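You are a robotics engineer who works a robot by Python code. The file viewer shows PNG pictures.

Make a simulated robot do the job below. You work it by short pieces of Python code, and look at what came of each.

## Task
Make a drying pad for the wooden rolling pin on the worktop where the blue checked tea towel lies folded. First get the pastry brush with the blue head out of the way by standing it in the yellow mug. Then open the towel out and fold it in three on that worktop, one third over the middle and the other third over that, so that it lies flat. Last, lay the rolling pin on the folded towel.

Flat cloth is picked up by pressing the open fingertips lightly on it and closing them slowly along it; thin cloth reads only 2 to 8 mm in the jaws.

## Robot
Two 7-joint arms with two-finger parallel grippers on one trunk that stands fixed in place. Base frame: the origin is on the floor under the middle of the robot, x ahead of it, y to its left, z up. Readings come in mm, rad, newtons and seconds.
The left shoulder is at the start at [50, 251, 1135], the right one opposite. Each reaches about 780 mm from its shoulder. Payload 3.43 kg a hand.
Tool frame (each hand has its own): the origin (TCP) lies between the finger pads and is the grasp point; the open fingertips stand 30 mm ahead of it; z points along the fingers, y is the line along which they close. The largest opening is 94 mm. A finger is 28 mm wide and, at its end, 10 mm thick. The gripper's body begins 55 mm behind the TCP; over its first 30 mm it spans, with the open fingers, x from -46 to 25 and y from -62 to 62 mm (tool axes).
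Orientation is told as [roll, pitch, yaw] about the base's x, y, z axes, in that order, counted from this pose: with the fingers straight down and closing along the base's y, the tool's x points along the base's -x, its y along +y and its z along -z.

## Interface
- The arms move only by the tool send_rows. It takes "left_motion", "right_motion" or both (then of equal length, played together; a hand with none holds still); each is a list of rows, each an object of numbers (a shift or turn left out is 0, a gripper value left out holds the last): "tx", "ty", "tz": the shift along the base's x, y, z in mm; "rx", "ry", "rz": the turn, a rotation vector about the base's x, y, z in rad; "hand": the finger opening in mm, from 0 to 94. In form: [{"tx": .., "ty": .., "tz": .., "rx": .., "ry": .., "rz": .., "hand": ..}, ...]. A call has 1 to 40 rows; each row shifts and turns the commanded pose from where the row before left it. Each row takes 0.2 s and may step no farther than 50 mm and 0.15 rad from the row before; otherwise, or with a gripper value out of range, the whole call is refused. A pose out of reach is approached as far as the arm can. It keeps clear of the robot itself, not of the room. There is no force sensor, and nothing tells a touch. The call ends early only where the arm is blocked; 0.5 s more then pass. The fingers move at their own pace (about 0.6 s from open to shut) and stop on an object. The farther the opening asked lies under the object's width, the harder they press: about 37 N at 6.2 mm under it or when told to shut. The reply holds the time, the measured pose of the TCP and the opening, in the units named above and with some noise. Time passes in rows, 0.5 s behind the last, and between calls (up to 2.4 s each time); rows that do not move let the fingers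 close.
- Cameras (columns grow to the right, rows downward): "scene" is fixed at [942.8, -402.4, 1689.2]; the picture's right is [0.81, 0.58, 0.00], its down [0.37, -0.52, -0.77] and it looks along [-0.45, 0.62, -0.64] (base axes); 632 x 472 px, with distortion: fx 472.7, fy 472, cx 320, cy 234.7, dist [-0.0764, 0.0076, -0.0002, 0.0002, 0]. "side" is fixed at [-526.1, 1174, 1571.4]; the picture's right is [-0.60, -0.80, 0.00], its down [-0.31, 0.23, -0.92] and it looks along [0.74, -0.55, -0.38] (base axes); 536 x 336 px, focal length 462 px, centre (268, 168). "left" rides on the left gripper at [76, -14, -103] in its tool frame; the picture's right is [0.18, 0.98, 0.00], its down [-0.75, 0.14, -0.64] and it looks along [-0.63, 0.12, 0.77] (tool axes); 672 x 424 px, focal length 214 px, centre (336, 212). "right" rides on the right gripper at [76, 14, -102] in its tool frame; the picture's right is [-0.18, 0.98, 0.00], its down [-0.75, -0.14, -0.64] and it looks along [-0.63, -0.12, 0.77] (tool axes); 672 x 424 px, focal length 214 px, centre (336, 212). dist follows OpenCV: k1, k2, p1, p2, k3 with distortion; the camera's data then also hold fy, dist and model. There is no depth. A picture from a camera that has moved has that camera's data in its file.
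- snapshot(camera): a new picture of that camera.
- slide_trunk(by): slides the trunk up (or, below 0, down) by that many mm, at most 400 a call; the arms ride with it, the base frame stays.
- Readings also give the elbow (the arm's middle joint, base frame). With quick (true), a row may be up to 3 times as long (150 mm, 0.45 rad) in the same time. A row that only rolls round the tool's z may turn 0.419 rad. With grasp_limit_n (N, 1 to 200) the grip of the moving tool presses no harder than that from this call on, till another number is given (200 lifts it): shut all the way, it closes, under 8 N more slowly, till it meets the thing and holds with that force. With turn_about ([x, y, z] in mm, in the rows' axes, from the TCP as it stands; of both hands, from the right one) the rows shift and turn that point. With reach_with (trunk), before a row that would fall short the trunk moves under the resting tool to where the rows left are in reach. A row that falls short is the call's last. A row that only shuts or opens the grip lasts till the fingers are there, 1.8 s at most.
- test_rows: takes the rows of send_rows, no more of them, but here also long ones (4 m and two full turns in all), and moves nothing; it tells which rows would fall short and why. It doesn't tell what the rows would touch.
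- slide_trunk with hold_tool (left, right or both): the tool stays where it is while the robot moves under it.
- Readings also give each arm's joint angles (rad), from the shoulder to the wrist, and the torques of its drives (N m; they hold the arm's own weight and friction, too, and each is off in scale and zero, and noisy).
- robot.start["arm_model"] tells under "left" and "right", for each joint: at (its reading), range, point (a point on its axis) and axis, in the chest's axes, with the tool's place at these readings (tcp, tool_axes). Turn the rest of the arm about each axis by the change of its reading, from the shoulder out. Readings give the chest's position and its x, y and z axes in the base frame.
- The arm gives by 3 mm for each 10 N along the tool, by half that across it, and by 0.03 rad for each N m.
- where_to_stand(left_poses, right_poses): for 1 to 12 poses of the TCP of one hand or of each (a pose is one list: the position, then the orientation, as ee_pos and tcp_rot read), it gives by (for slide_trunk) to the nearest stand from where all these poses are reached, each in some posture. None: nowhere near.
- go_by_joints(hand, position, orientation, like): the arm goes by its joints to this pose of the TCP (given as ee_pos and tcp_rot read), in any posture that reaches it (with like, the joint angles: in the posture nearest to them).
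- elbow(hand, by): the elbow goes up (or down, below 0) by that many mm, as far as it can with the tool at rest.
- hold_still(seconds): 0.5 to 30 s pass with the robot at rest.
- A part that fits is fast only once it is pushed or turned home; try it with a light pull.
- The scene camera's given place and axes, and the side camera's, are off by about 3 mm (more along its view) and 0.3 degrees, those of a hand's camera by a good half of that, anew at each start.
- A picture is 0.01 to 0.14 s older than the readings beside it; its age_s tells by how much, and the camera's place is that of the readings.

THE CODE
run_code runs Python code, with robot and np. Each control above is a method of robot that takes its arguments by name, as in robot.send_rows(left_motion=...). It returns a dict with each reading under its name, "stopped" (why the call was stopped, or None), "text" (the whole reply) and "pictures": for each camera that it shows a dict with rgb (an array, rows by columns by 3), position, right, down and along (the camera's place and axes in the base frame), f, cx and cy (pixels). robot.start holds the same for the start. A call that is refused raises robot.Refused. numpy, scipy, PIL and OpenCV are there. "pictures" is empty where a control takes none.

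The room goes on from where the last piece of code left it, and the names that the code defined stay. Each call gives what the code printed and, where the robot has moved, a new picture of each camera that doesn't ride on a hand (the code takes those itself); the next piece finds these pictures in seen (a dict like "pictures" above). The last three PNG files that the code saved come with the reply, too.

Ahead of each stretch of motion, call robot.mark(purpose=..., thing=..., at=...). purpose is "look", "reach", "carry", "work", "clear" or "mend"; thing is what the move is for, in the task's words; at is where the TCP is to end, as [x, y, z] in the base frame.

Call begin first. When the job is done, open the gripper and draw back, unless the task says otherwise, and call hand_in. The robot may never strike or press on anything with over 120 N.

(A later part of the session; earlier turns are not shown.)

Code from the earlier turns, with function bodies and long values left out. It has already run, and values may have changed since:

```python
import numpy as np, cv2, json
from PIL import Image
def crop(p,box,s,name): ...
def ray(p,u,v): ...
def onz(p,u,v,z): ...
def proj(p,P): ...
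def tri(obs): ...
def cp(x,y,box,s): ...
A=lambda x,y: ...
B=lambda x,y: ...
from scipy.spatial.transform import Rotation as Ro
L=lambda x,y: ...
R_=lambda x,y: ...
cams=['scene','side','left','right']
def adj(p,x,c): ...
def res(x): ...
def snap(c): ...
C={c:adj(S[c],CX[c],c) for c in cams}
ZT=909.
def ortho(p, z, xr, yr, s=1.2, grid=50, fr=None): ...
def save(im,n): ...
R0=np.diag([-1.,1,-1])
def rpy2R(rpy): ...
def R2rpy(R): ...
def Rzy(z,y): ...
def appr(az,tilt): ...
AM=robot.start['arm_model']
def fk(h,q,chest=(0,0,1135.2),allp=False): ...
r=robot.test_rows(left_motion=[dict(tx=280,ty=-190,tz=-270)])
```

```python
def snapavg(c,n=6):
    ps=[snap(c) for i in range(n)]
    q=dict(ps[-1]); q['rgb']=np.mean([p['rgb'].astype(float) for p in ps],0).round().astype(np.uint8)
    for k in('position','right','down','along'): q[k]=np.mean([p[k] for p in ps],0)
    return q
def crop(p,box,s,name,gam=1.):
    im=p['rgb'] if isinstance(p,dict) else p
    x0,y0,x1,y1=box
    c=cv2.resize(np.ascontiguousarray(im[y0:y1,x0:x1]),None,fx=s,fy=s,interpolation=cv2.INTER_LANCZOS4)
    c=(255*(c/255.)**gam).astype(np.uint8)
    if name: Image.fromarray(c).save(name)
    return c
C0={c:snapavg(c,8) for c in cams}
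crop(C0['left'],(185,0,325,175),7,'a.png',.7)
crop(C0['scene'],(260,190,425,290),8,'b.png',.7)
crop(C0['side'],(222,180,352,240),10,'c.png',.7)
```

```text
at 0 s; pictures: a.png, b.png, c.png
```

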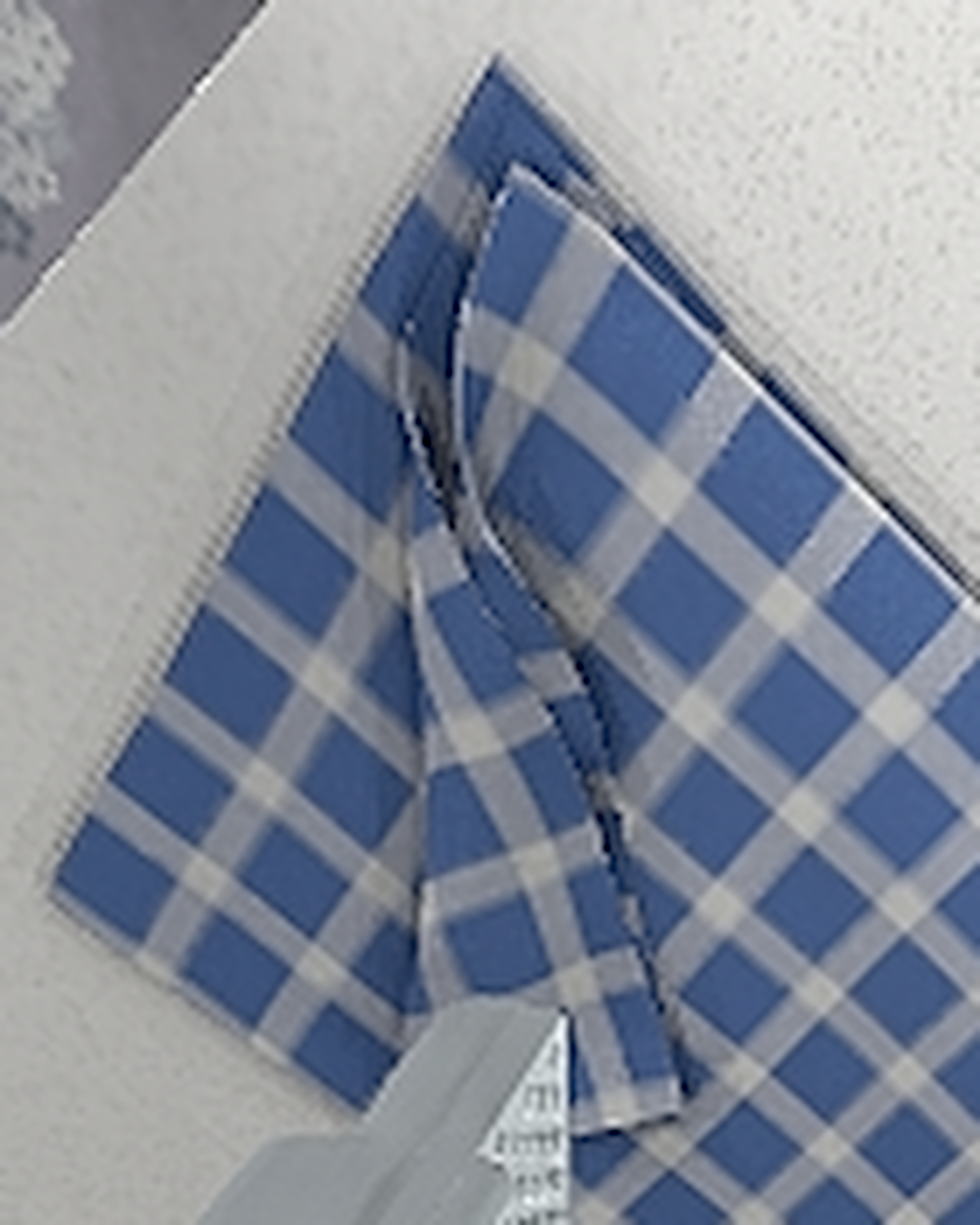

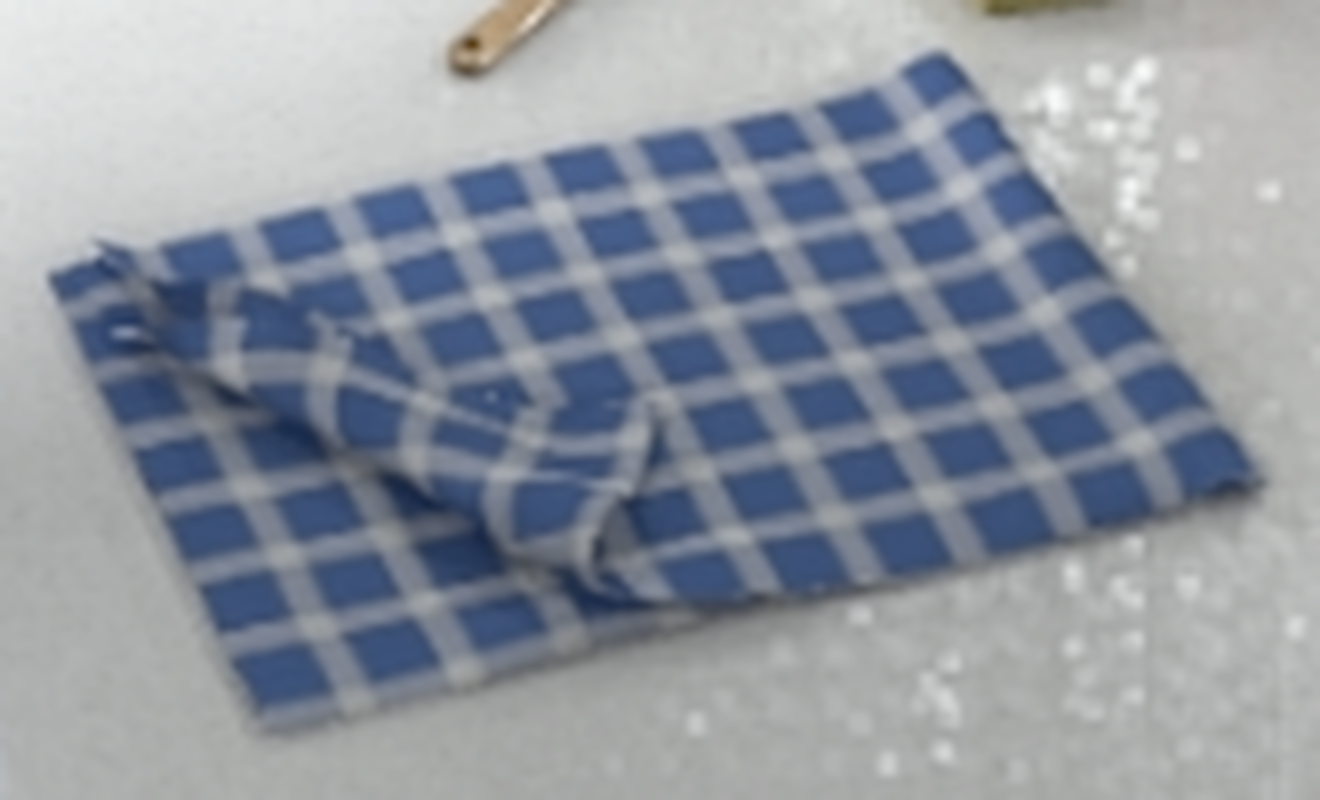

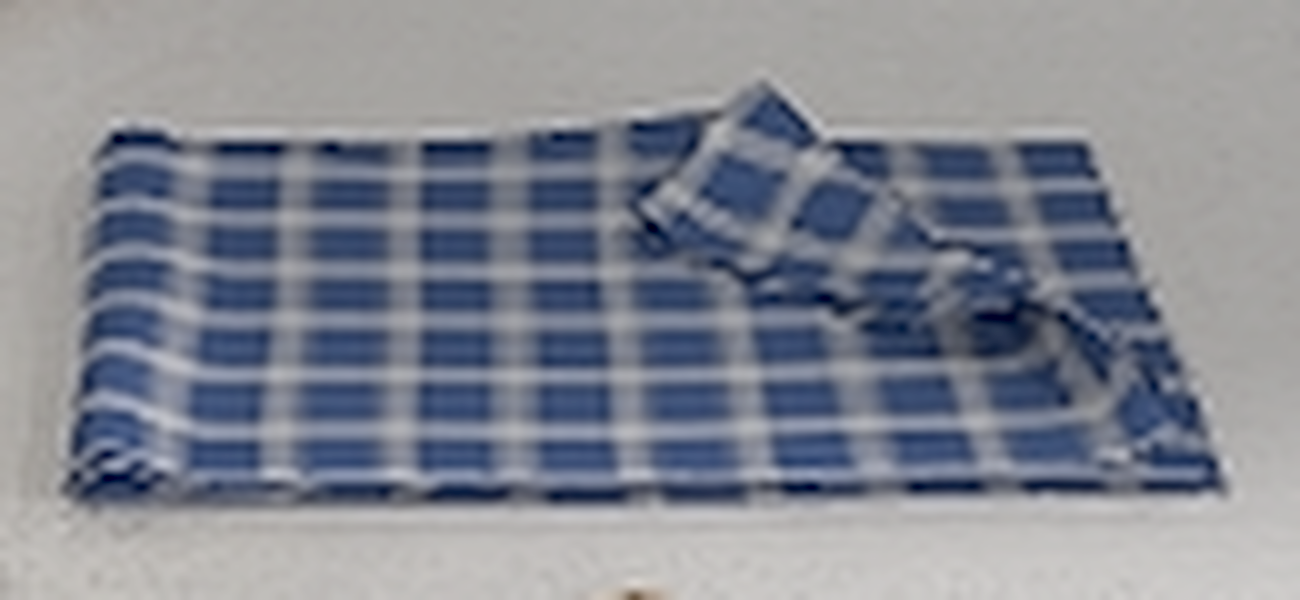

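```python
crop(C0['scene'],(340,0,540,240),4,'a.png')
crop(C0['side'],(30,100,230,280),5,'b.png')
crop(C0['left'],(355,50,505,125),8,'c.png')
```

```text
at 0 s; pictures: a.png, b.png, c.png
```

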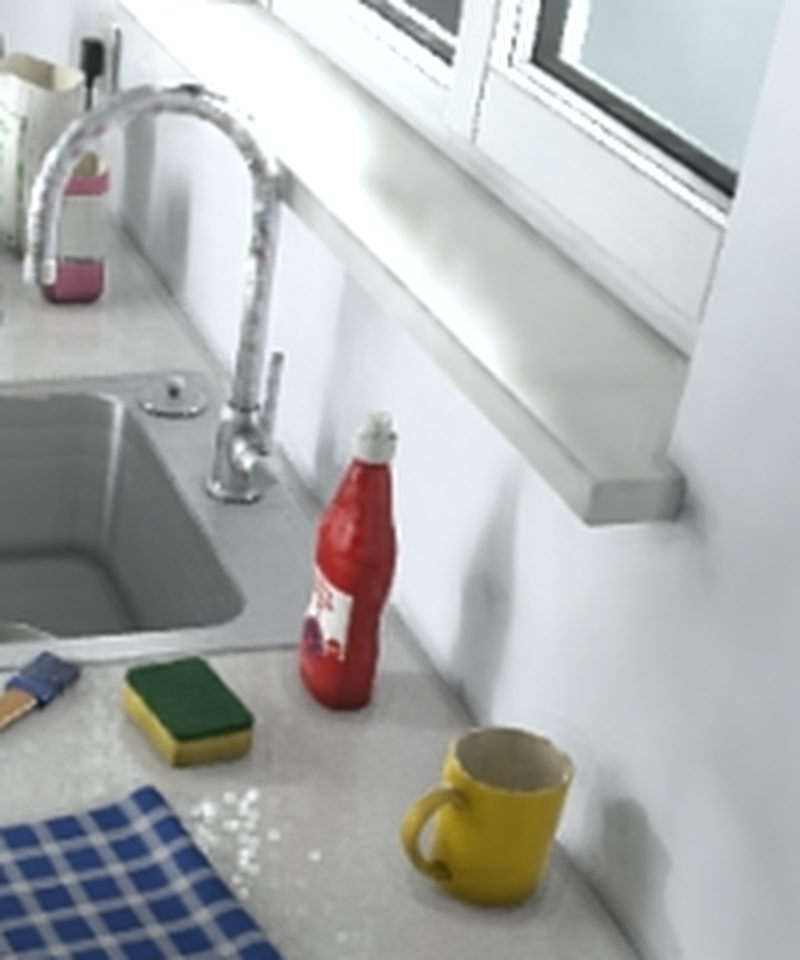

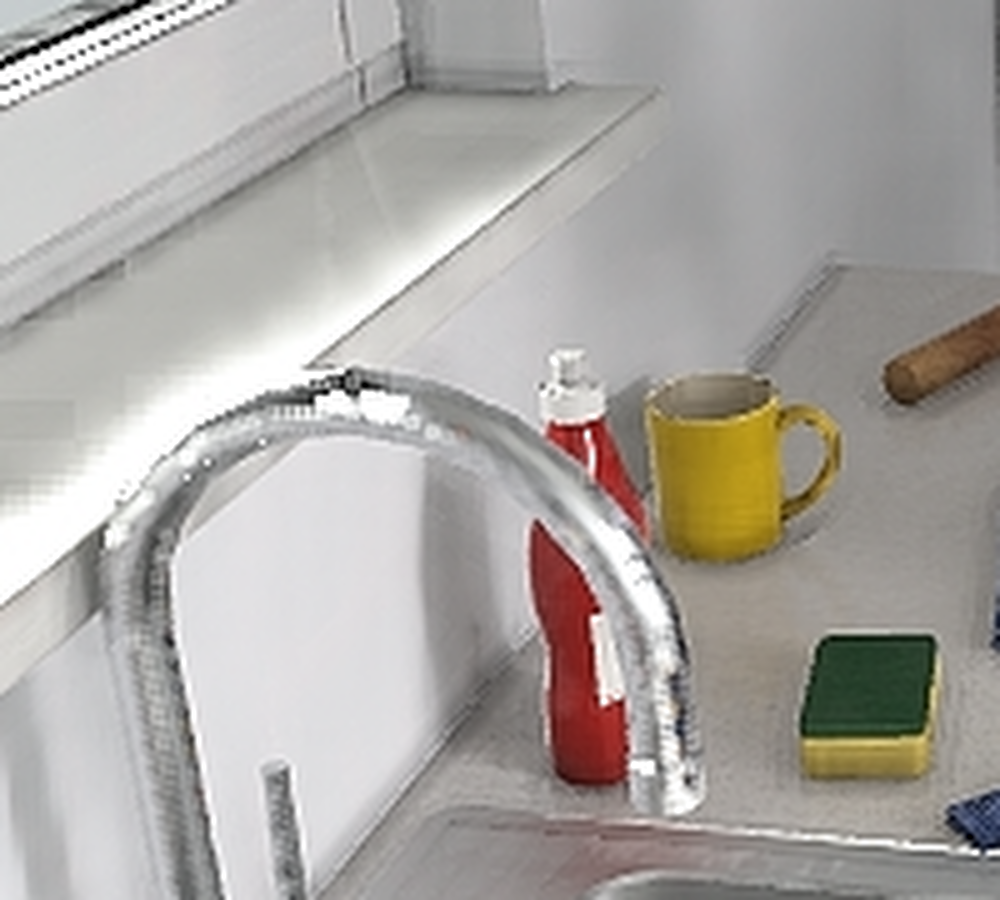

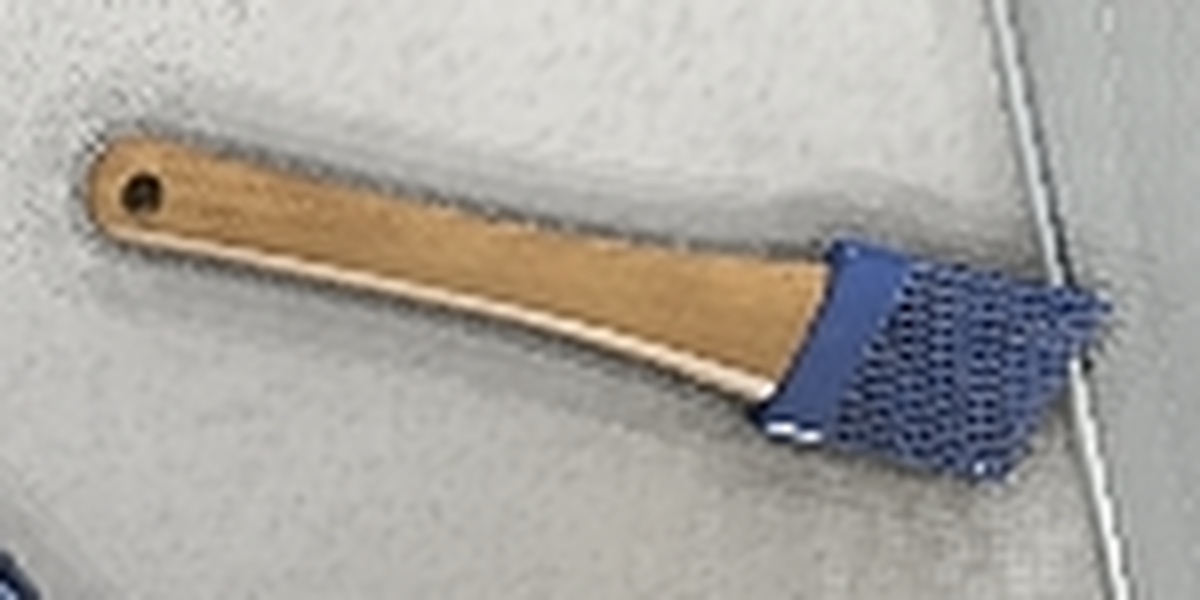

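```python
A=lambda x,y:(C0['scene'],*cp(x,y,(340,0),4))
B=lambda x,y:(C0['side'],*cp(x,y,(30,100),5))
O=np.array([620.9,-84.4]);AV=np.radians(44.5);eV=np.array([np.cos(AV),np.sin(AV)]);eU=np.array([-np.sin(AV),np.cos(AV)])
def uv(P): d=np.array(P)[:2]-O; return np.array([d@eU,d@eV]).round(1)
def xy(u,v): return O+u*eU+v*eV
for n,o in dict(sill_top=[A(594,482),B(660,89)],sill_bot=[A(588,524),B(662,133)],spout=[A(42,284),B(667,805)],taptop=[A(170,97),B(340,395)],bottle=[A(378,415),B(566,352)],rim=[A(511,758),B(712,397)],handle=[A(405,835),B(838,445)]).items():
    X,e=tri(o);print(n,X,e,uv(X))
print('wall',uv(onz(C0['scene'],581,361,ZT)),uv(onz(C0['side'],*cp(835,264,(30,100),5),ZT)))
print('front',uv(onz(C0['left'],222,0,ZT)),uv(onz(C0['left'],79,179,ZT)))
for q in [(448,750),(572,768),(505,729),(520,789)]: print('rim',onz(*A(*q),1006).round(1))
for q in [(646,400),(778,392),(712,374),(712,420)]: print('rim',onz(*B(*q),1006).round(1))
Lb=lambda x,y:(C0['left'],*cp(x,y,(355,50),8))
for q in [(88,185),(142,192),(450,207),(420,300),(640,247),(600,345),(828,265),(770,398),(1110,300),(1000,478)]: print(q,onz(*Lb(*q),917).round(1))
```

```text
sill_top [ 679.5  653.7 1198.7] [1.0, 1.0] [485.4 559.1]
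sill_bot [ 681.8  654.  1172. ] [0.9, 0.9] [484. 561.]
spout [ 133.4  912.1 1113.7] [0.8, 0.8] [1052.4  350.7]
taptop [ 203.   980.6 1262.4] [1.1, 1.1] [1052.5  448.4]
bottle [ 486.3  797.3 1136.3] [1.5, 1.5] [723.2 522. ]
rim [ 672.5  642.2 1006.2] [0.1, 0.1] [482.1 546.1]
handle [636.1 577.  968.4] [1.9, 1.9] [461.1 474.4]
wall [  4.2 614.6] [3.000e-01 6.216e+02]
front [502.4  -5.9] [2.7 0.4]
rim [ 635.5  626.2 1006. ]
rim [ 708.8  655.2 1006. ]
rim [ 656.2  672.3 1006. ]
rim [ 690.3  612.4 1006. ]
rim [ 693.   675.8 1006. ]
rim [ 655.9  606.5 1006. ]
rim [ 705.4  626.4 1006. ]
rim [ 642.4  656.9 1006. ]
(88, 185) [307.7 483.4 917. ]
(142, 192) [306.9 494.2 917. ]
(450, 207) [297.8 554.9 917. ]
(420, 300) [314.2 555.6 917. ]
(640, 247) [297.1 595.2 917. ]
(600, 345) [314.9 595.5 917. ]
(828, 265) [292.8 634.  917. ]
(770, 398) [317.4 635.4 917. ]
(1110, 300) [287.7 694.  917. ]
(1000, 478) [322.5 692.7 917. ]
at 0 s; pictures: none, as the robot has not moved
```

```python
from scipy.interpolate import PchipInterpolator, CubicSpline
from scipy.spatial.transform import RotationSpline, Slerp
def orth(R): return Ro.from_matrix(R).as_matrix()
CMD={h:[np.array(robot.start[h+'_ee_pos']),rpy2R(robot.start[h+'_tcp_rot'])] for h in('left','right')}
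LAST=robot.start
def yawR(deg): return Ro.from_euler('z',deg,degrees=True).as_matrix()@R0
def rot(ax,deg): ax=np.array(ax,float); return Ro.from_rotvec(ax/np.linalg.norm(ax)*np.radians(deg)).as_matrix()
def path(start,wps,v=42,w=.13,n=None,ease=True):
    """start=(P,R); wps=[(P,R[,hand])...]; smooth path through them; returns poses per row"""
    Ps=np.array([start[0]]+[np.array(x[0],float) for x in wps]);Rs=Ro.from_matrix([start[1]]+[x[1] for x in wps])
    seg=[max(np.linalg.norm(Ps[i+1]-Ps[i])/v,(Rs[i+1]*Rs[i].inv()).magnitude()/w,1e-3) for i in range(len(Ps)-1)]
    T=np.r_[0,np.cumsum(seg)]
    fp=PchipInterpolator(T,Ps) if len(T)>2 else (lambda t:Ps[0]+np.outer(t/T[-1],Ps[1]-Ps[0]))
    fr=RotationSpline(T,Rs) if len(T)>2 else Slerp(T,Rs)
    tt=np.linspace(0,T[-1],600);pp=fp(tt);rr=fr(tt)
    c=np.r_[0,np.cumsum(np.maximum(np.linalg.norm(np.diff(pp,axis=0),axis=1)/v,(rr[1:]*rr[:-1].inv()).magnitude()/w)+1e-9)]
    if n is None: n=int(np.ceil(c[-1]+(1.4 if ease else 0)))
    n=max(n,1);sp=np.ones(n)
    if ease and n>=3: sp[0]=.5;sp[-1]=.35
    if ease and n>=5: sp[-2]=.75
    s=np.cumsum(sp)/sp.sum()*c[-1];t=np.minimum(np.interp(s,c,tt),T[-1]);t[-1]=T[-1]
    out=[];pp=fp(t);rr=fr(t).as_matrix()
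    for i in range(n):
        k=min(np.searchsorted(T,t[i]-1e-9)-1,len(wps)-1);k=max(k,0)
        out.append((pp[i],rr[i],wps[k][2] if len(wps[k])>2 else None))
    return out
def torows(start,poses):
    rows=[];P,R=start[:2]
    for p,r,g in poses:
        d=p-P;rv=Ro.from_matrix(r@R.T).as_rotvec()
        row=dict(tx=float(d[0]),ty=float(d[1]),tz=float(d[2]),rx=float(rv[0]),ry=float(rv[1]),rz=float(rv[2]))
        if g is not None: row['hand']=float(g)
        rows.append(row);P,R=p,r
    return rows
def show(r,hs=('left',)):
    print('t',r['time_s'],'stopped',r['stopped'])
    for h in hs:
        e=np.array(r[h+'_ee_pos'])-CMD[h][0];er=Ro.from_matrix(rpy2R(r[h+'_tcp_rot'])@CMD[h][1].T).as_rotvec()
        print(h,r[h+'_ee_pos'],'err',e.round(1),er.round(3),'gap',r[h+'_finger_gap'],'q',r[h+'_joint angles'],'elbow',r[h+'_elbow'],'tau',r[h+'_joint torques'])
    print('chest',r['chest position'])
def play(left=None,right=None,**kw):
    global LAST
    D={h:list(p) for h,p in(('left',left),('right',right)) if p}
    n=max(len(p) for p in D.values())
    for h in D: D[h]+= [(D[h][-1][0],D[h][-1][1],None)]*(n-len(D[h]))
    for i in range(0,n,40):
        r=robot.send_rows(**{h+'_motion':torows(CMD[h],p[i:i+40]) for h,p in D.items()},**kw);LAST=r
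        for h,p in D.items(): CMD[h]=list(p[i:i+40][-1][:2])
        if r['stopped'] or 'short' in r['text']:
            print(r['text']);break
    show(r,list(D));return r
def test(h,poses,start=None):
    rows=torows(start or CMD[h],poses);r=robot.test_rows(**{h+'_motion':rows});print(len(rows),r['text']);return r
MUG=np.array([673.,641.5]);az=25
def mugpose(low_off,low_z,lean,s=120.,th=88):
    z=appr(az,th);left=np.array([-np.sin(np.radians(az)),np.cos(np.radians(az)),0])
    R=rot(z,lean)@Rzy(z,-left)
    low=np.r_[MUG,low_z]+left*low_off
    return low+R[:,0]*s-R[:,2]*26,R
print(mugpose(23,928,24))
Rp=yawR(-90)
pre=mugpose(0,1030,18);fin=mugpose(22,929,24)
Rm=Slerp([0,1],Ro.from_matrix([Rp,pre[1]]))
W=[([306,600,1010],Rp),([306,612,941],Rp),([315,608,1020],Rp),([450,570,1130],Rm(.55).as_matrix()),pre,fin]
test('left',[(np.array(a,float),b,None) for a,b in W])
```

```text
(array([ 663.82487072,  608.74515139, 1038.46606097]), array([[ 0.20078949,  0.37321604,  0.90575569],
       [-0.35515455, -0.83395239,  0.42236081],
       [ 0.91298895, -0.40648887, -0.0348995 ]]))
6 every row is in reach
at 0 s; pictures: scene, side
```

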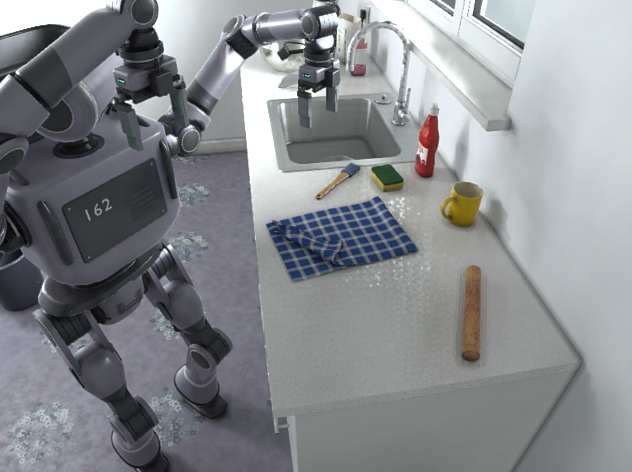

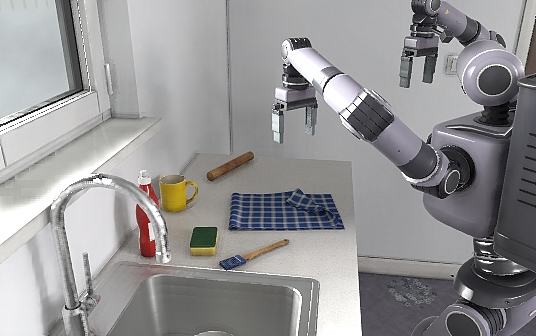

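```python
robot.mark(purpose='reach',thing='pastry brush with the blue head',at=[306,612,941])
p=path(CMD['left'],[([310,598,1070],yawR(-75),55),([306,612,1000],Rp,55)])
r=play(left=p)
L1=snapavg('left',4)
crop(L1,(0,0,672,424),2,'a.png',.85)
save(ortho(L1,ZT+3,(150,700),(150,750),1.8),'b.png')
```

```text
t 3.3 stopped None
left [305.0, 613.5, 999.1] err [-1.   1.5 -0.9] [-0.001 -0.001 -0.   ] gap 54.8 q [0.527, 1.864, -0.635, 1.548, 1.829, -1.492, -1.766] elbow [23.8, 538.2, 1209.4] tau [3.37, 13.74, 5.1, -1.92, 0.02, 0.05, 0.03]
chest [-0.3, -0.9, 1135.6]
at 3 s; pictures: scene, side, a.png, b.png
```

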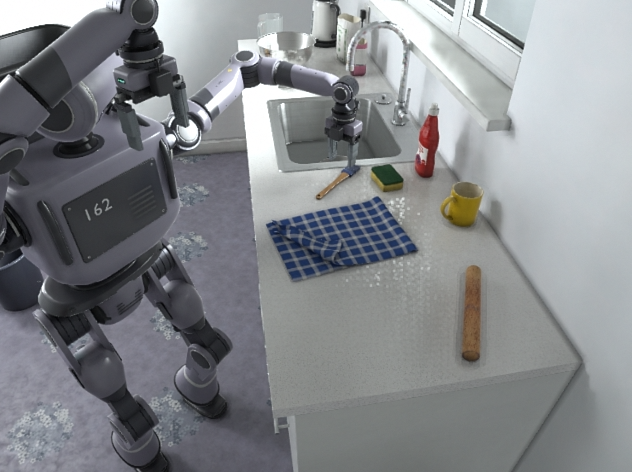

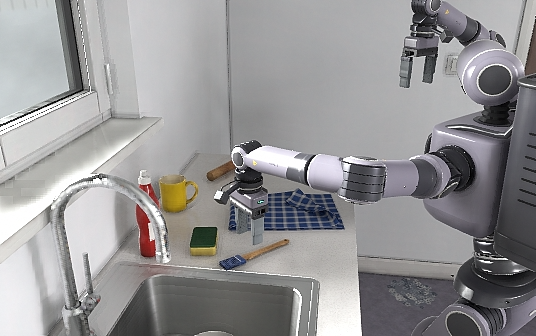

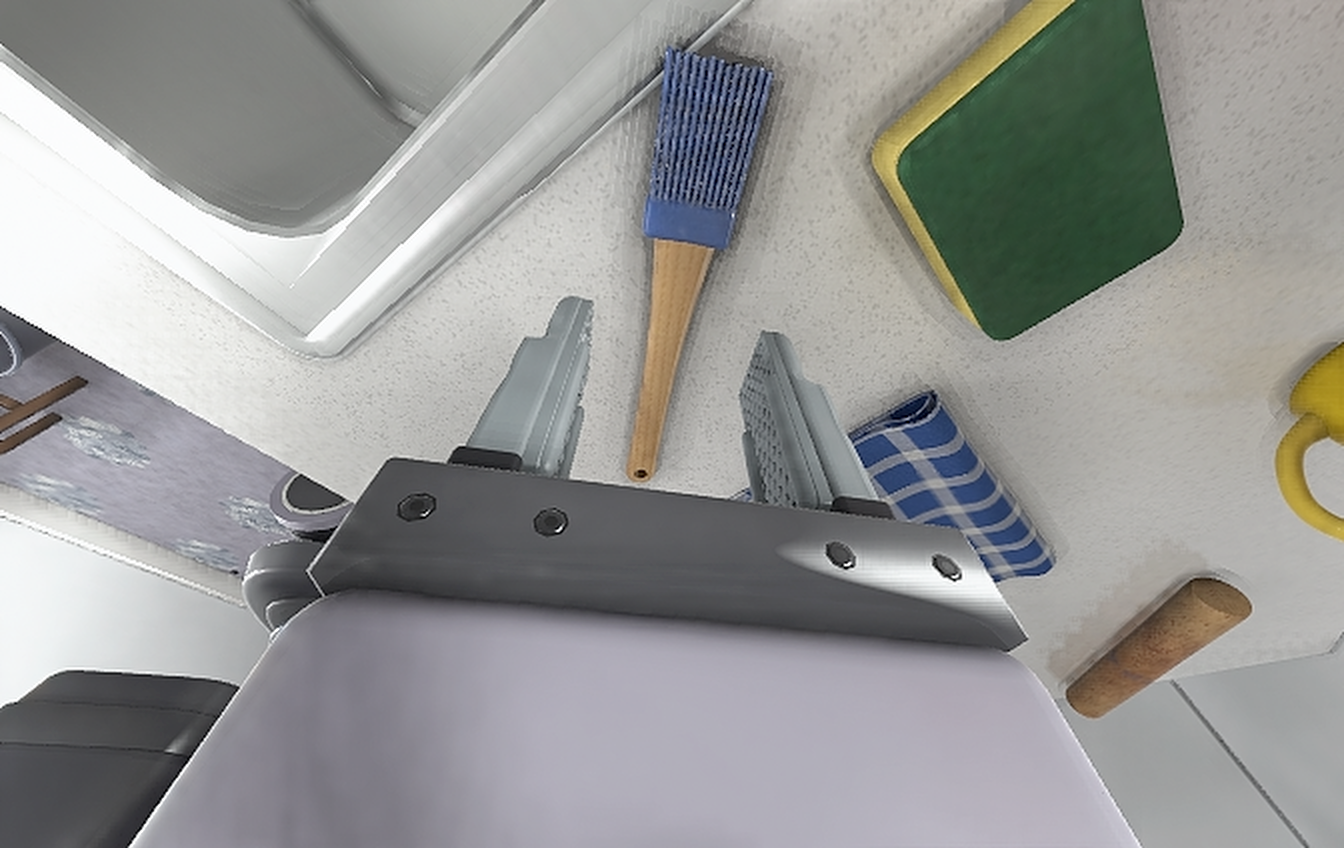

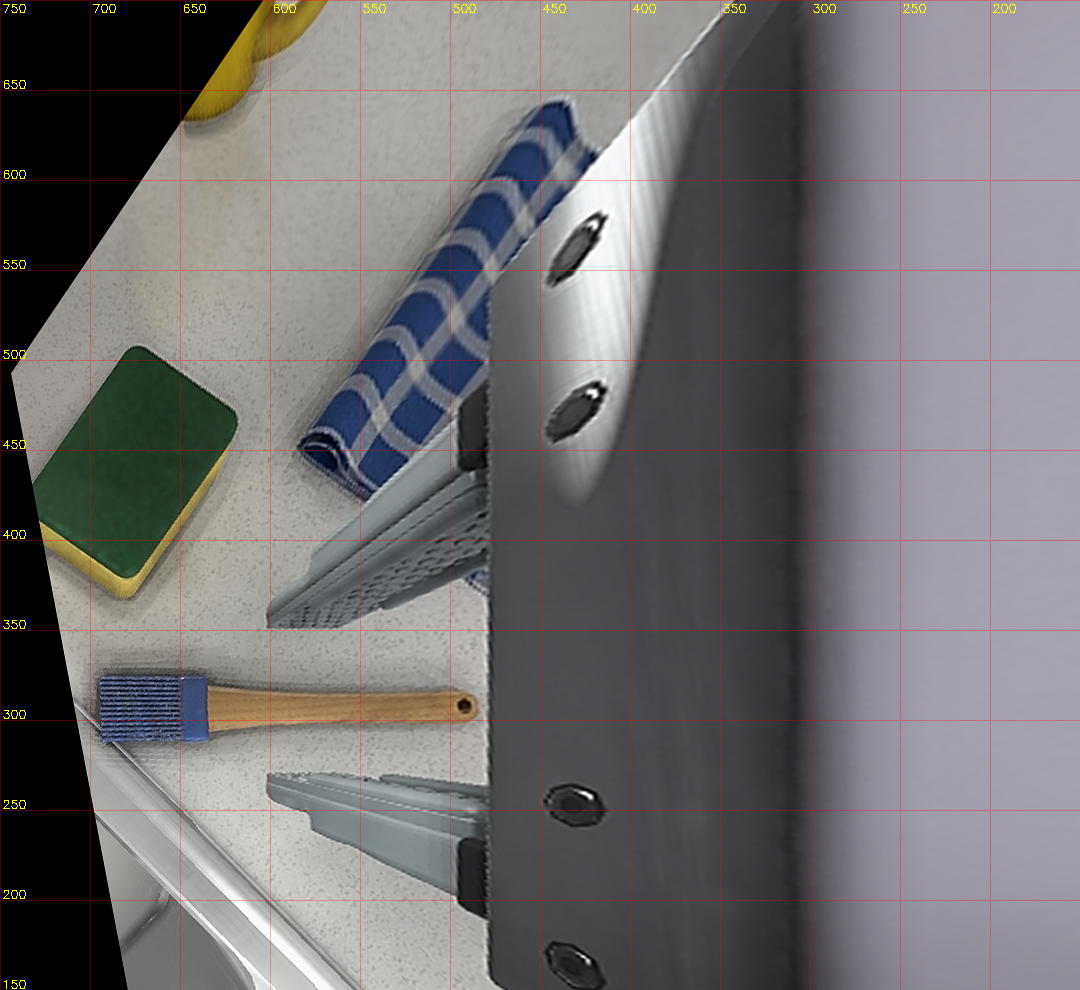

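```python
crop(L1,(415,185,485,245),14,'a.png',.6)
# plane sweep between the start view and this view, on worktop speckle and on the brush
def g(im): return cv2.cvtColor(im,cv2.COLOR_RGB2GRAY).astype(np.float32)
def sweep(p,q,xr,yr,zs,hp=True):
    out=[]
    for z in zs:
        a=g(ortho(p,z,xr,yr,1,0));b=g(ortho(q,z,xr,yr,1,0))
        if hp: a=cv2.GaussianBlur(a,(0,0),1)-cv2.GaussianBlur(a,(0,0),5);b=cv2.GaussianBlur(b,(0,0),1)-cv2.GaussianBlur(b,(0,0),5)
        m=cv2.matchTemplate(a,b[4:-4,4:-4],cv2.TM_CCOEFF_NORMED);i=np.unravel_index(m.argmax(),m.shape)
        out.append((z,round(float(m[4,4]),2),round(float(m.max()),2),int(i[0]-4),int(i[1]-4)))
    return out
print(sweep(C0['left'],L1,(335,385),(600,660),np.arange(904,915)))
print(sweep(C0['left'],L1,(230,285),(605,640),np.arange(904,915)))
La=lambda x,y:(L1,*cp(x,y,(0,0),2))
print('hole',tri([Lb(142,192),La(641,473)]))
print('collar',tri([Lb(828,265),La(654,239)]),tri([Lb(775,385),La(713,248)]))
for q in [(641,482),(654,239),(713,248),(667,49),(772,70)]: print(onz(*La(*q),917).round(1))
crop(L1,(300,10,400,250),5,'b.png')
```

```text
[(np.int64(904), 0.39, 0.57, 1, -1), (np.int64(905), 0.52, 0.57, 1, -1), (np.int64(906), 0.58, 0.58, 1, 0), (np.int64(907), 0.52, 0.61, 0, 1), (np.int64(908), 0.36, 0.62, 0, 2), (np.int64(909), 0.17, 0.62, 0, 3), (np.int64(910), 0.03, 0.62, 0, 3), (np.int64(911), -0.05, 0.61, 0, 4), (np.int64(912), -0.07, 0.49, -1, 4), (np.int64(913), -0.07, 0.3, -1, 4), (np.int64(914), -0.06, 0.12, -1, 4)]
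[(np.int64(904), 0.44, 0.64, 1, -1), (np.int64(905), 0.59, 0.65, 0, -1), (np.int64(906), 0.64, 0.67, 1, 0), (np.int64(907), 0.57, 0.67, 1, 1), (np.int64(908), 0.44, 0.66, 1, 2), (np.int64(909), 0.29, 0.63, 1, 2), (np.int64(910), 0.2, 0.63, 1, 3), (np.int64(911), 0.15, 0.61, 2, 4), (np.int64(912), 0.14, 0.53, 2, 4), (np.int64(913), 0.18, 0.4, 1, 4), (np.int64(914), 0.21, 0.3, -3, 1)]
hole (array([307.7, 494.7, 913.8]), [0.5, 0.5])
collar (array([293.3, 634.8, 915.4]), [0.4, 0.4]) (array([316.7, 635.9, 915.8]), [1.6, 1.6])
[309.1 489.9 917. ]
[293.7 635.3 917. ]
[318.2 636.3 917. ]
[288.4 693.5 917. ]
[323.1 694.8 917. ]
at 3 s; pictures: a.png, b.png
```

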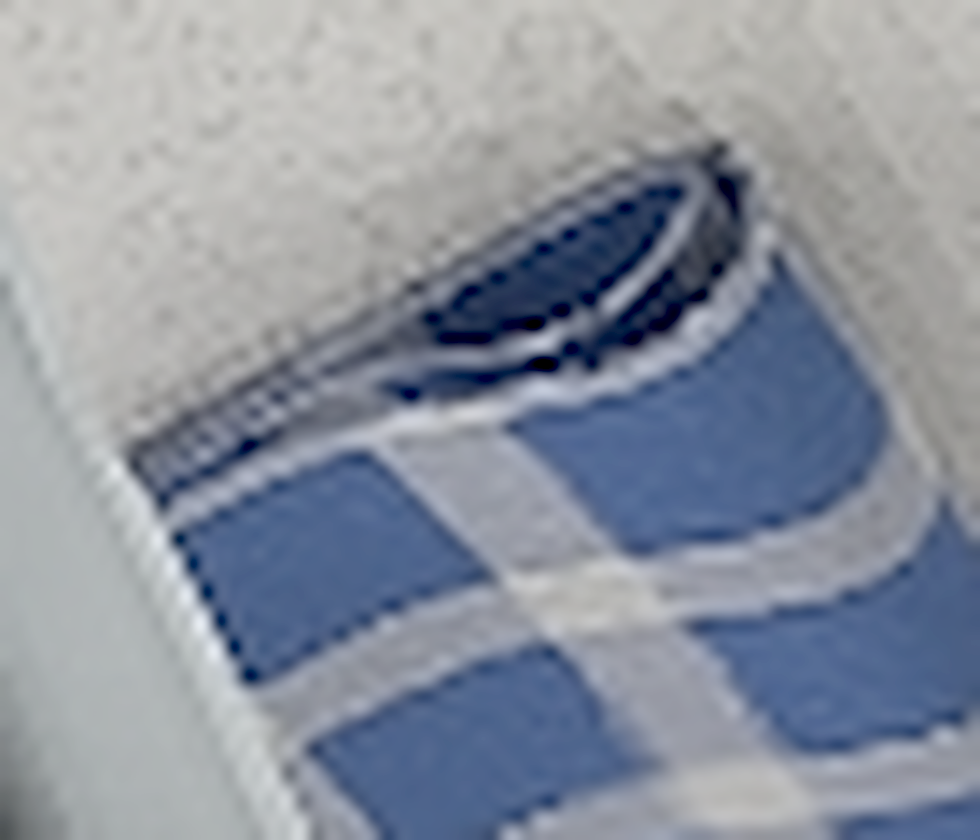

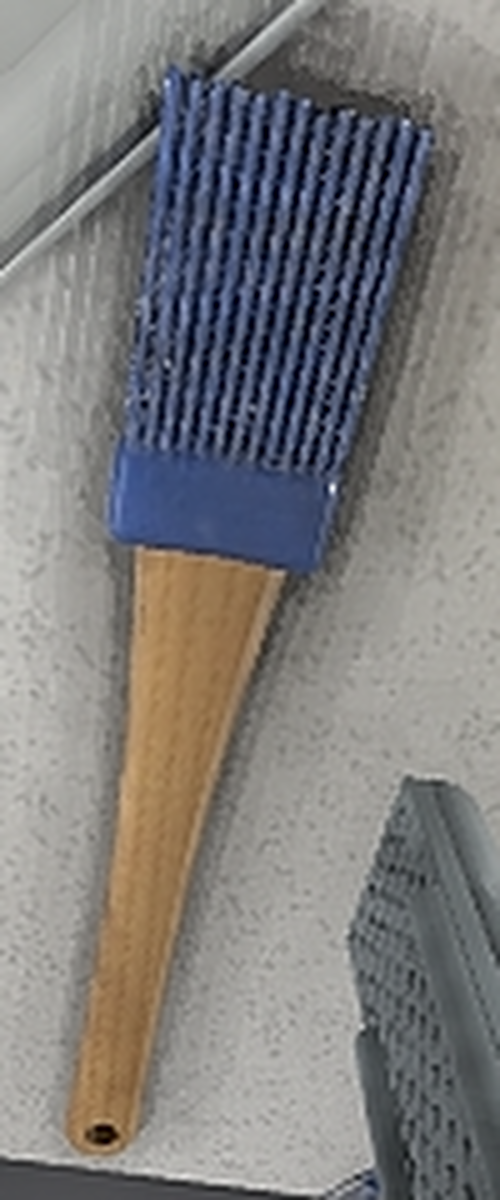

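```python
ZT=907.
def hold(h,n=1,g=None): return [(CMD[h][0],CMD[h][1],g)]*n
p=path(CMD['left'],[([306.3,611,938.8],Rp,42)],v=28)
p+=[(p[-1][0],p[-1][1],42),(p[-1][0],p[-1][1],0)]
r=play(left=p)
L2=snapavg('left',3)
crop(L2,(0,0,672,424),2,'a.png',.85)
```

```text
t 5.5 stopped None
left [306.6, 611.4, 940.3] err [0.3 0.4 1.5] [ 0.002 -0.002 -0.002] gap 23.5 q [0.51, 1.822, -0.771, 1.573, 1.796, -1.325, -1.749] elbow [30.8, 544.2, 1194.7] tau [3.47, 14.39, 4.03, -1.23, 0.04, 0.09, 0.15]
chest [-0.4, -1.1, 1135.6]
at 6 s; pictures: scene, side, a.png
```

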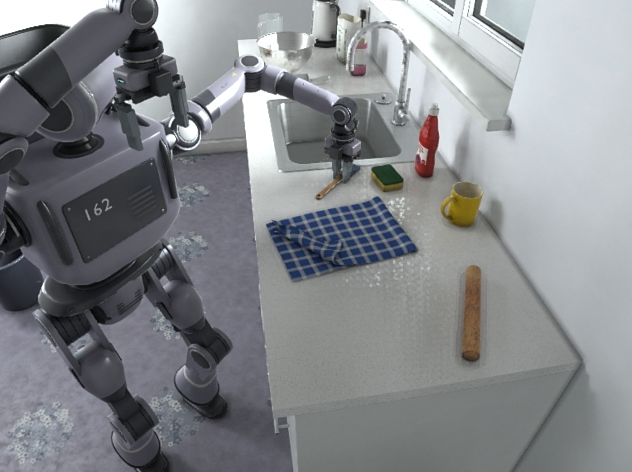

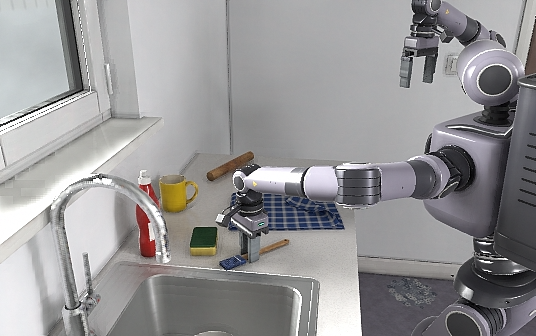

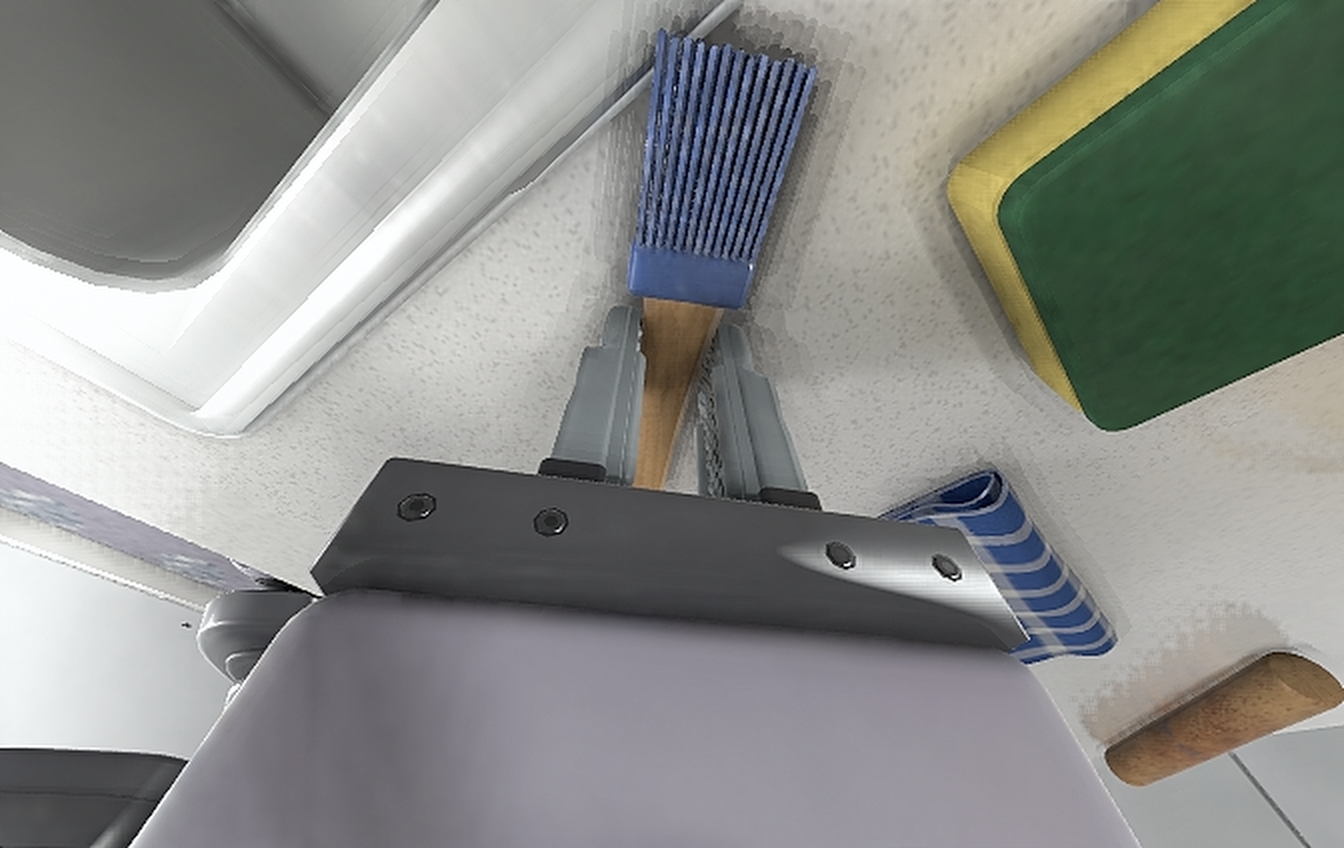

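```python
print(sweep(L1,L2,(335,365),(640,690),np.arange(903,913.)))
print(sweep(L1,L2,(225,270),(600,625),np.arange(903,913.)))
robot.mark(purpose='carry',thing='pastry brush with the blue head, to the yellow mug',at=[float(a) for a in fin[0].round()])
pre=mugpose(2,1035,18)
Rm=Slerp([0,1],Ro.from_matrix([Rp,pre[1]]))
p=path(CMD['left'],[([308,610,985],Rp),([370,590,1080],Rm(.25).as_matrix()),([520,585,1148],Rm(.72).as_matrix()),pre],v=40,w=.125)
# lowest point of the brush along the way
print([int((P+R@[-128,0,27])[2]) for P,R,g_ in p],[int((P+R@[86,0,27])[2]) for P,R,g_ in p])
t=test('left',p)
if 'every row' in t['text']:
    r=play(left=p)
    L3=snapavg('left',3);crop(L3,(0,0,672,424),2,'a.png',.85)
    Sc=snapavg('scene',3);Sd=snapavg('side',3)
    save(np.hstack([crop(Sc,(400,70,520,240),5,None),crop(Sd,(130,70,260,240),5,None)]),'b.png')
```

```text
[(np.float64(903.0), 0.54, 0.59, -1, 0), (np.float64(904.0), 0.51, 0.59, -1, 0), (np.float64(905.0), 0.52, 0.61, -1, 0), (np.float64(906.0), 0.53, 0.63, -1, 0), (np.float64(907.0), 0.54, 0.65, -1, 0), (np.float64(908.0), 0.56, 0.66, -1, 0), (np.float64(909.0), 0.59, 0.68, -1, 0), (np.float64(910.0), 0.58, 0.66, -1, 0), (np.float64(911.0), 0.6, 0.67, -1, 0), (np.float64(912.0), 0.57, 0.63, -1, 0)]
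[(np.float64(903.0), -0.04, 0.67, -2, -2), (np.float64(904.0), 0.05, 0.66, -2, -1), (np.float64(905.0), 0.09, 0.68, -2, -1), (np.float64(906.0), 0.14, 0.67, -2, -1), (np.float64(907.0), 0.21, 0.65, -2, -1), (np.float64(908.0), 0.28, 0.62, -2, -1), (np.float64(909.0), 0.32, 0.58, -2, 0), (np.float64(910.0), 0.31, 0.55, -1, 0), (np.float64(911.0), 0.24, 0.45, -1, 0), (np.float64(912.0), 0.16, 0.38, -2, 4)]
[931, 969, 991, 1000, 1004, 1005, 1006, 1008, 1010, 1014, 1017, 1019, 1020, 1019, 1019, 1020, 1023, 1025, 1027] [931, 972, 1013, 1042, 1067, 1088, 1108, 1129, 1149, 1168, 1186, 1200, 1211, 1217, 1222, 1226, 1229, 1230, 1230]
19 every row is in reach
t 9.8 stopped None
left [668.4, 601.3, 1147.9] err [ 0.5  0.9 -2.1] [ 0.005 -0.003 -0.002] gap 23.5 q [-1.007, 2.213, 0.59, 1.089, -0.014, -0.421, -1.278] elbow [219.4, 483.4, 1220.7] tau [11.12, 6.69, 4.36, -4.3, -0.47, -0.49, 0.11]
chest [-0.3, -0.8, 1134.8]
at 10 s; pictures: scene, side, a.png, b.png
```

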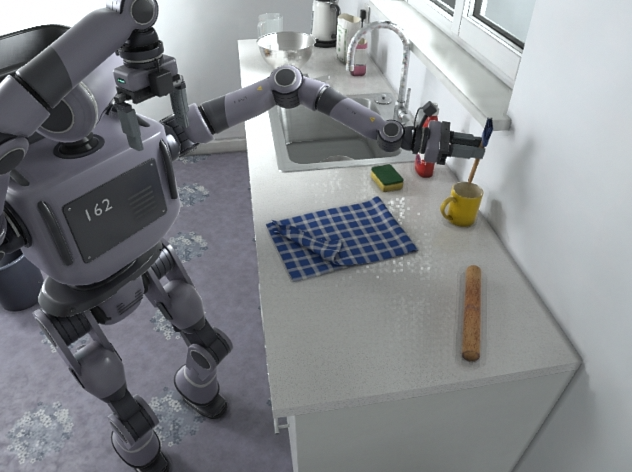

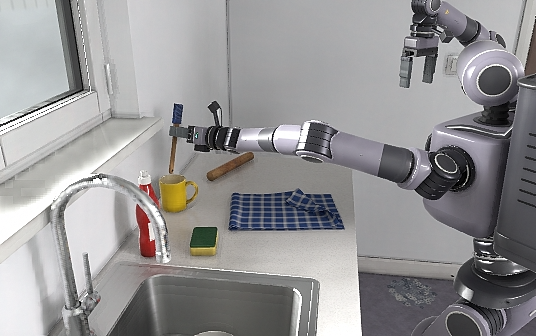

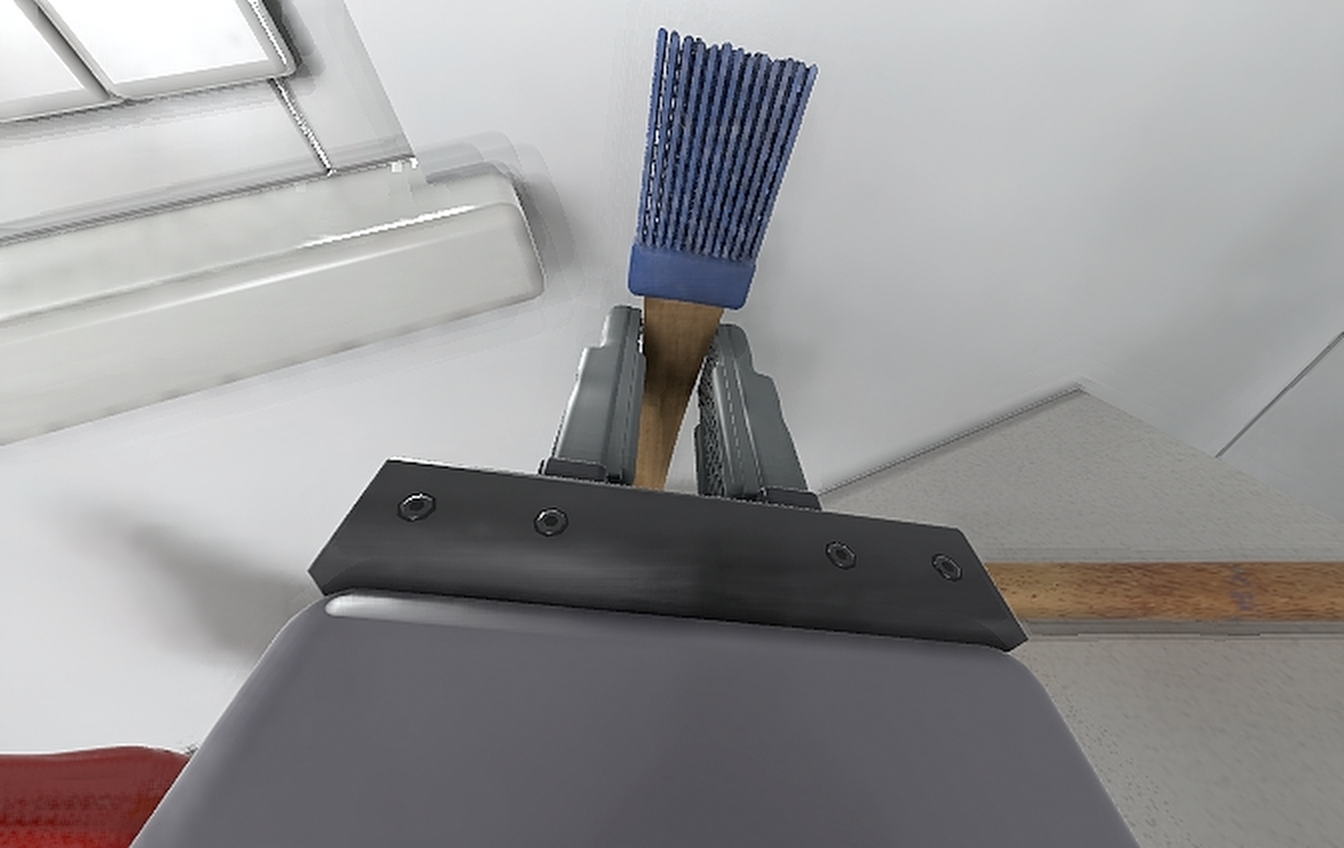

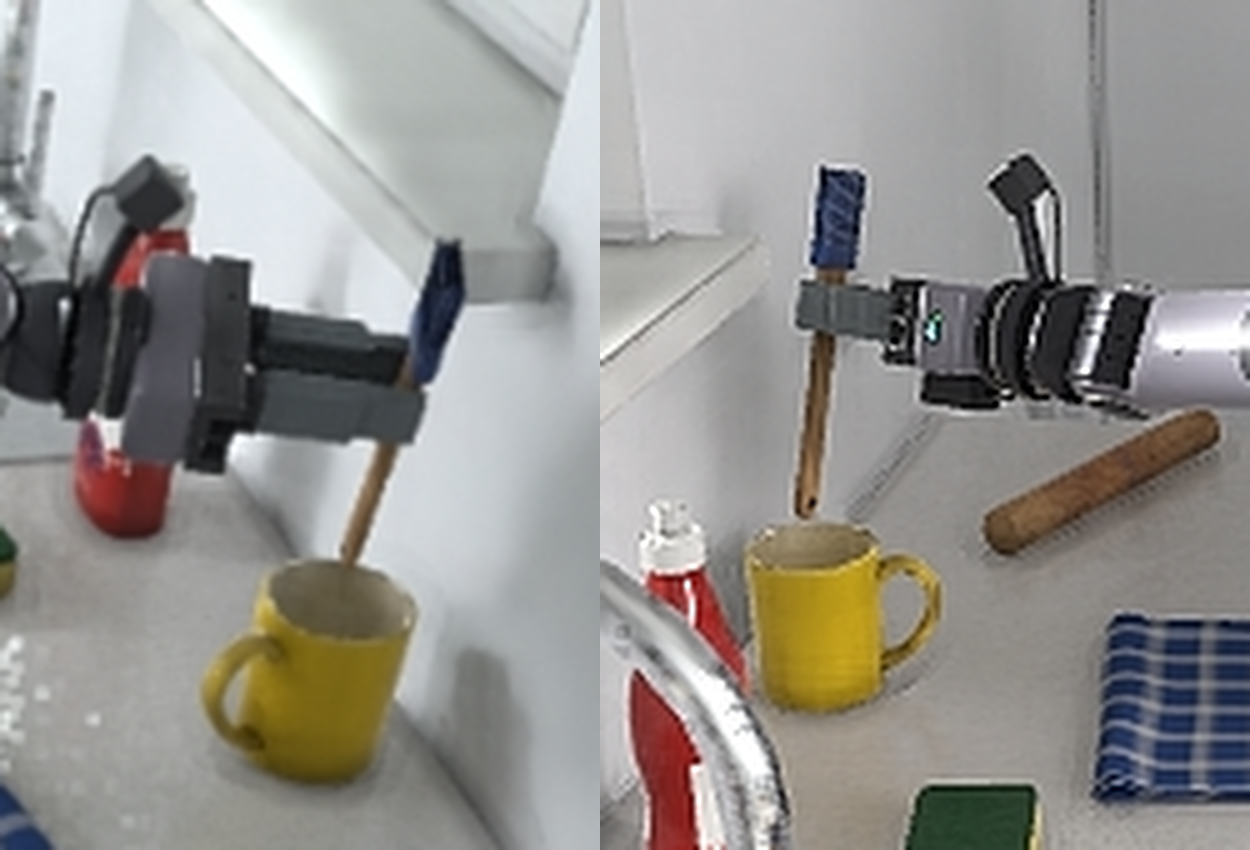

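```python
X,e=tri([(Sc,*cp(349,566,(400,70),5)),(Sd,*cp(806-600,517,(130,70),5))]);print(X,e)
P=np.array(LAST['left_ee_pos']);R=rpy2R(LAST['left_tcp_rot']);print('in tool',R.T@(X-P),'pred',P+R@[-128,0,27])
```

```text
[ 673.6  643.5 1025.6] [0.5, 0.5]
in tool [-126.74828571    3.64234653   26.20639963] pred [ 672.69767356  647.32664201 1025.52321206]
at 10 s; pictures: none, as the robot has not moved
```

```python
fin=mugpose(23,926.5,27.5)
p=path(CMD['left'],[mugpose(10,985,20),mugpose(20,940,25),fin],v=24,w=.1)
r=play(left=p)
Sc=snapavg('scene',3);Sd=snapavg('side',3)
save(np.hstack([crop(Sc,(400,90,520,240),5,None),crop(Sd,(130,90,260,240),5,None)]),'b.png')
```

```text
time_s: 11.7
left_ee_pos: [665.0, 605.0, 1040.9]
left_tcp_rot: [-1.5, 1.106, 2.075]
left_finger_gap: 23.5
left_joint angles: [-1.152, 2.487, 0.035, 1.037, -0.244, -0.634, -0.555]
left_joint torques: [12.19, 4.56, 1.52, -7.46, 0.1, -0.76, 0.07]
left_elbow: [278.6, 432.3, 1210.7]
left hand out of reach, approached as far as the arm can: row 7 (row 7: joint 1 at its end (1 is at the shoulder); short by 7.0 mm and 0.017 rad)
right_ee_pos: [275.1, 50.0, 1316.9]
right_tcp_rot: [0.001, -0.001, -0.003]
right_finger_gap: 93.8
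right_joint angles: [2.52, -0.112, -1.429, 1.014, -0.707, 2.004, -1.74]
right_joint torques: [7.61, 5.61, 3.28, -3.13, 0.06, -0.04, 0.01]
right_elbow: [219.0, -198.0, 1372.4]
left joints allow a turn about the tool's z of: [2.443, -3.665]
trunk travel left (down, up): [-350.0, 82.0]
chest position: [-0.3, -0.7, 1132.0]
chest axes: [[1.0, 0.0, -0.0001], [0.0, 1.0, 0.0], [0.0001, 0.0, 1.0]]
t 11.7 stopped None
left [665.0, 605.0, 1040.9] err [-1.5  2.3  7.1] [-0.013 -0.01   0.005] gap 23.5 q [-1.152, 2.487, 0.035, 1.037, -0.244, -0.634, -0.555] elbow [278.6, 432.3, 1210.7] tau [12.19, 4.56, 1.52, -7.46, 0.1, -0.76, 0.07]
chest [-0.3, -0.7, 1132.0]
at 12 s; pictures: scene, side, b.png
```

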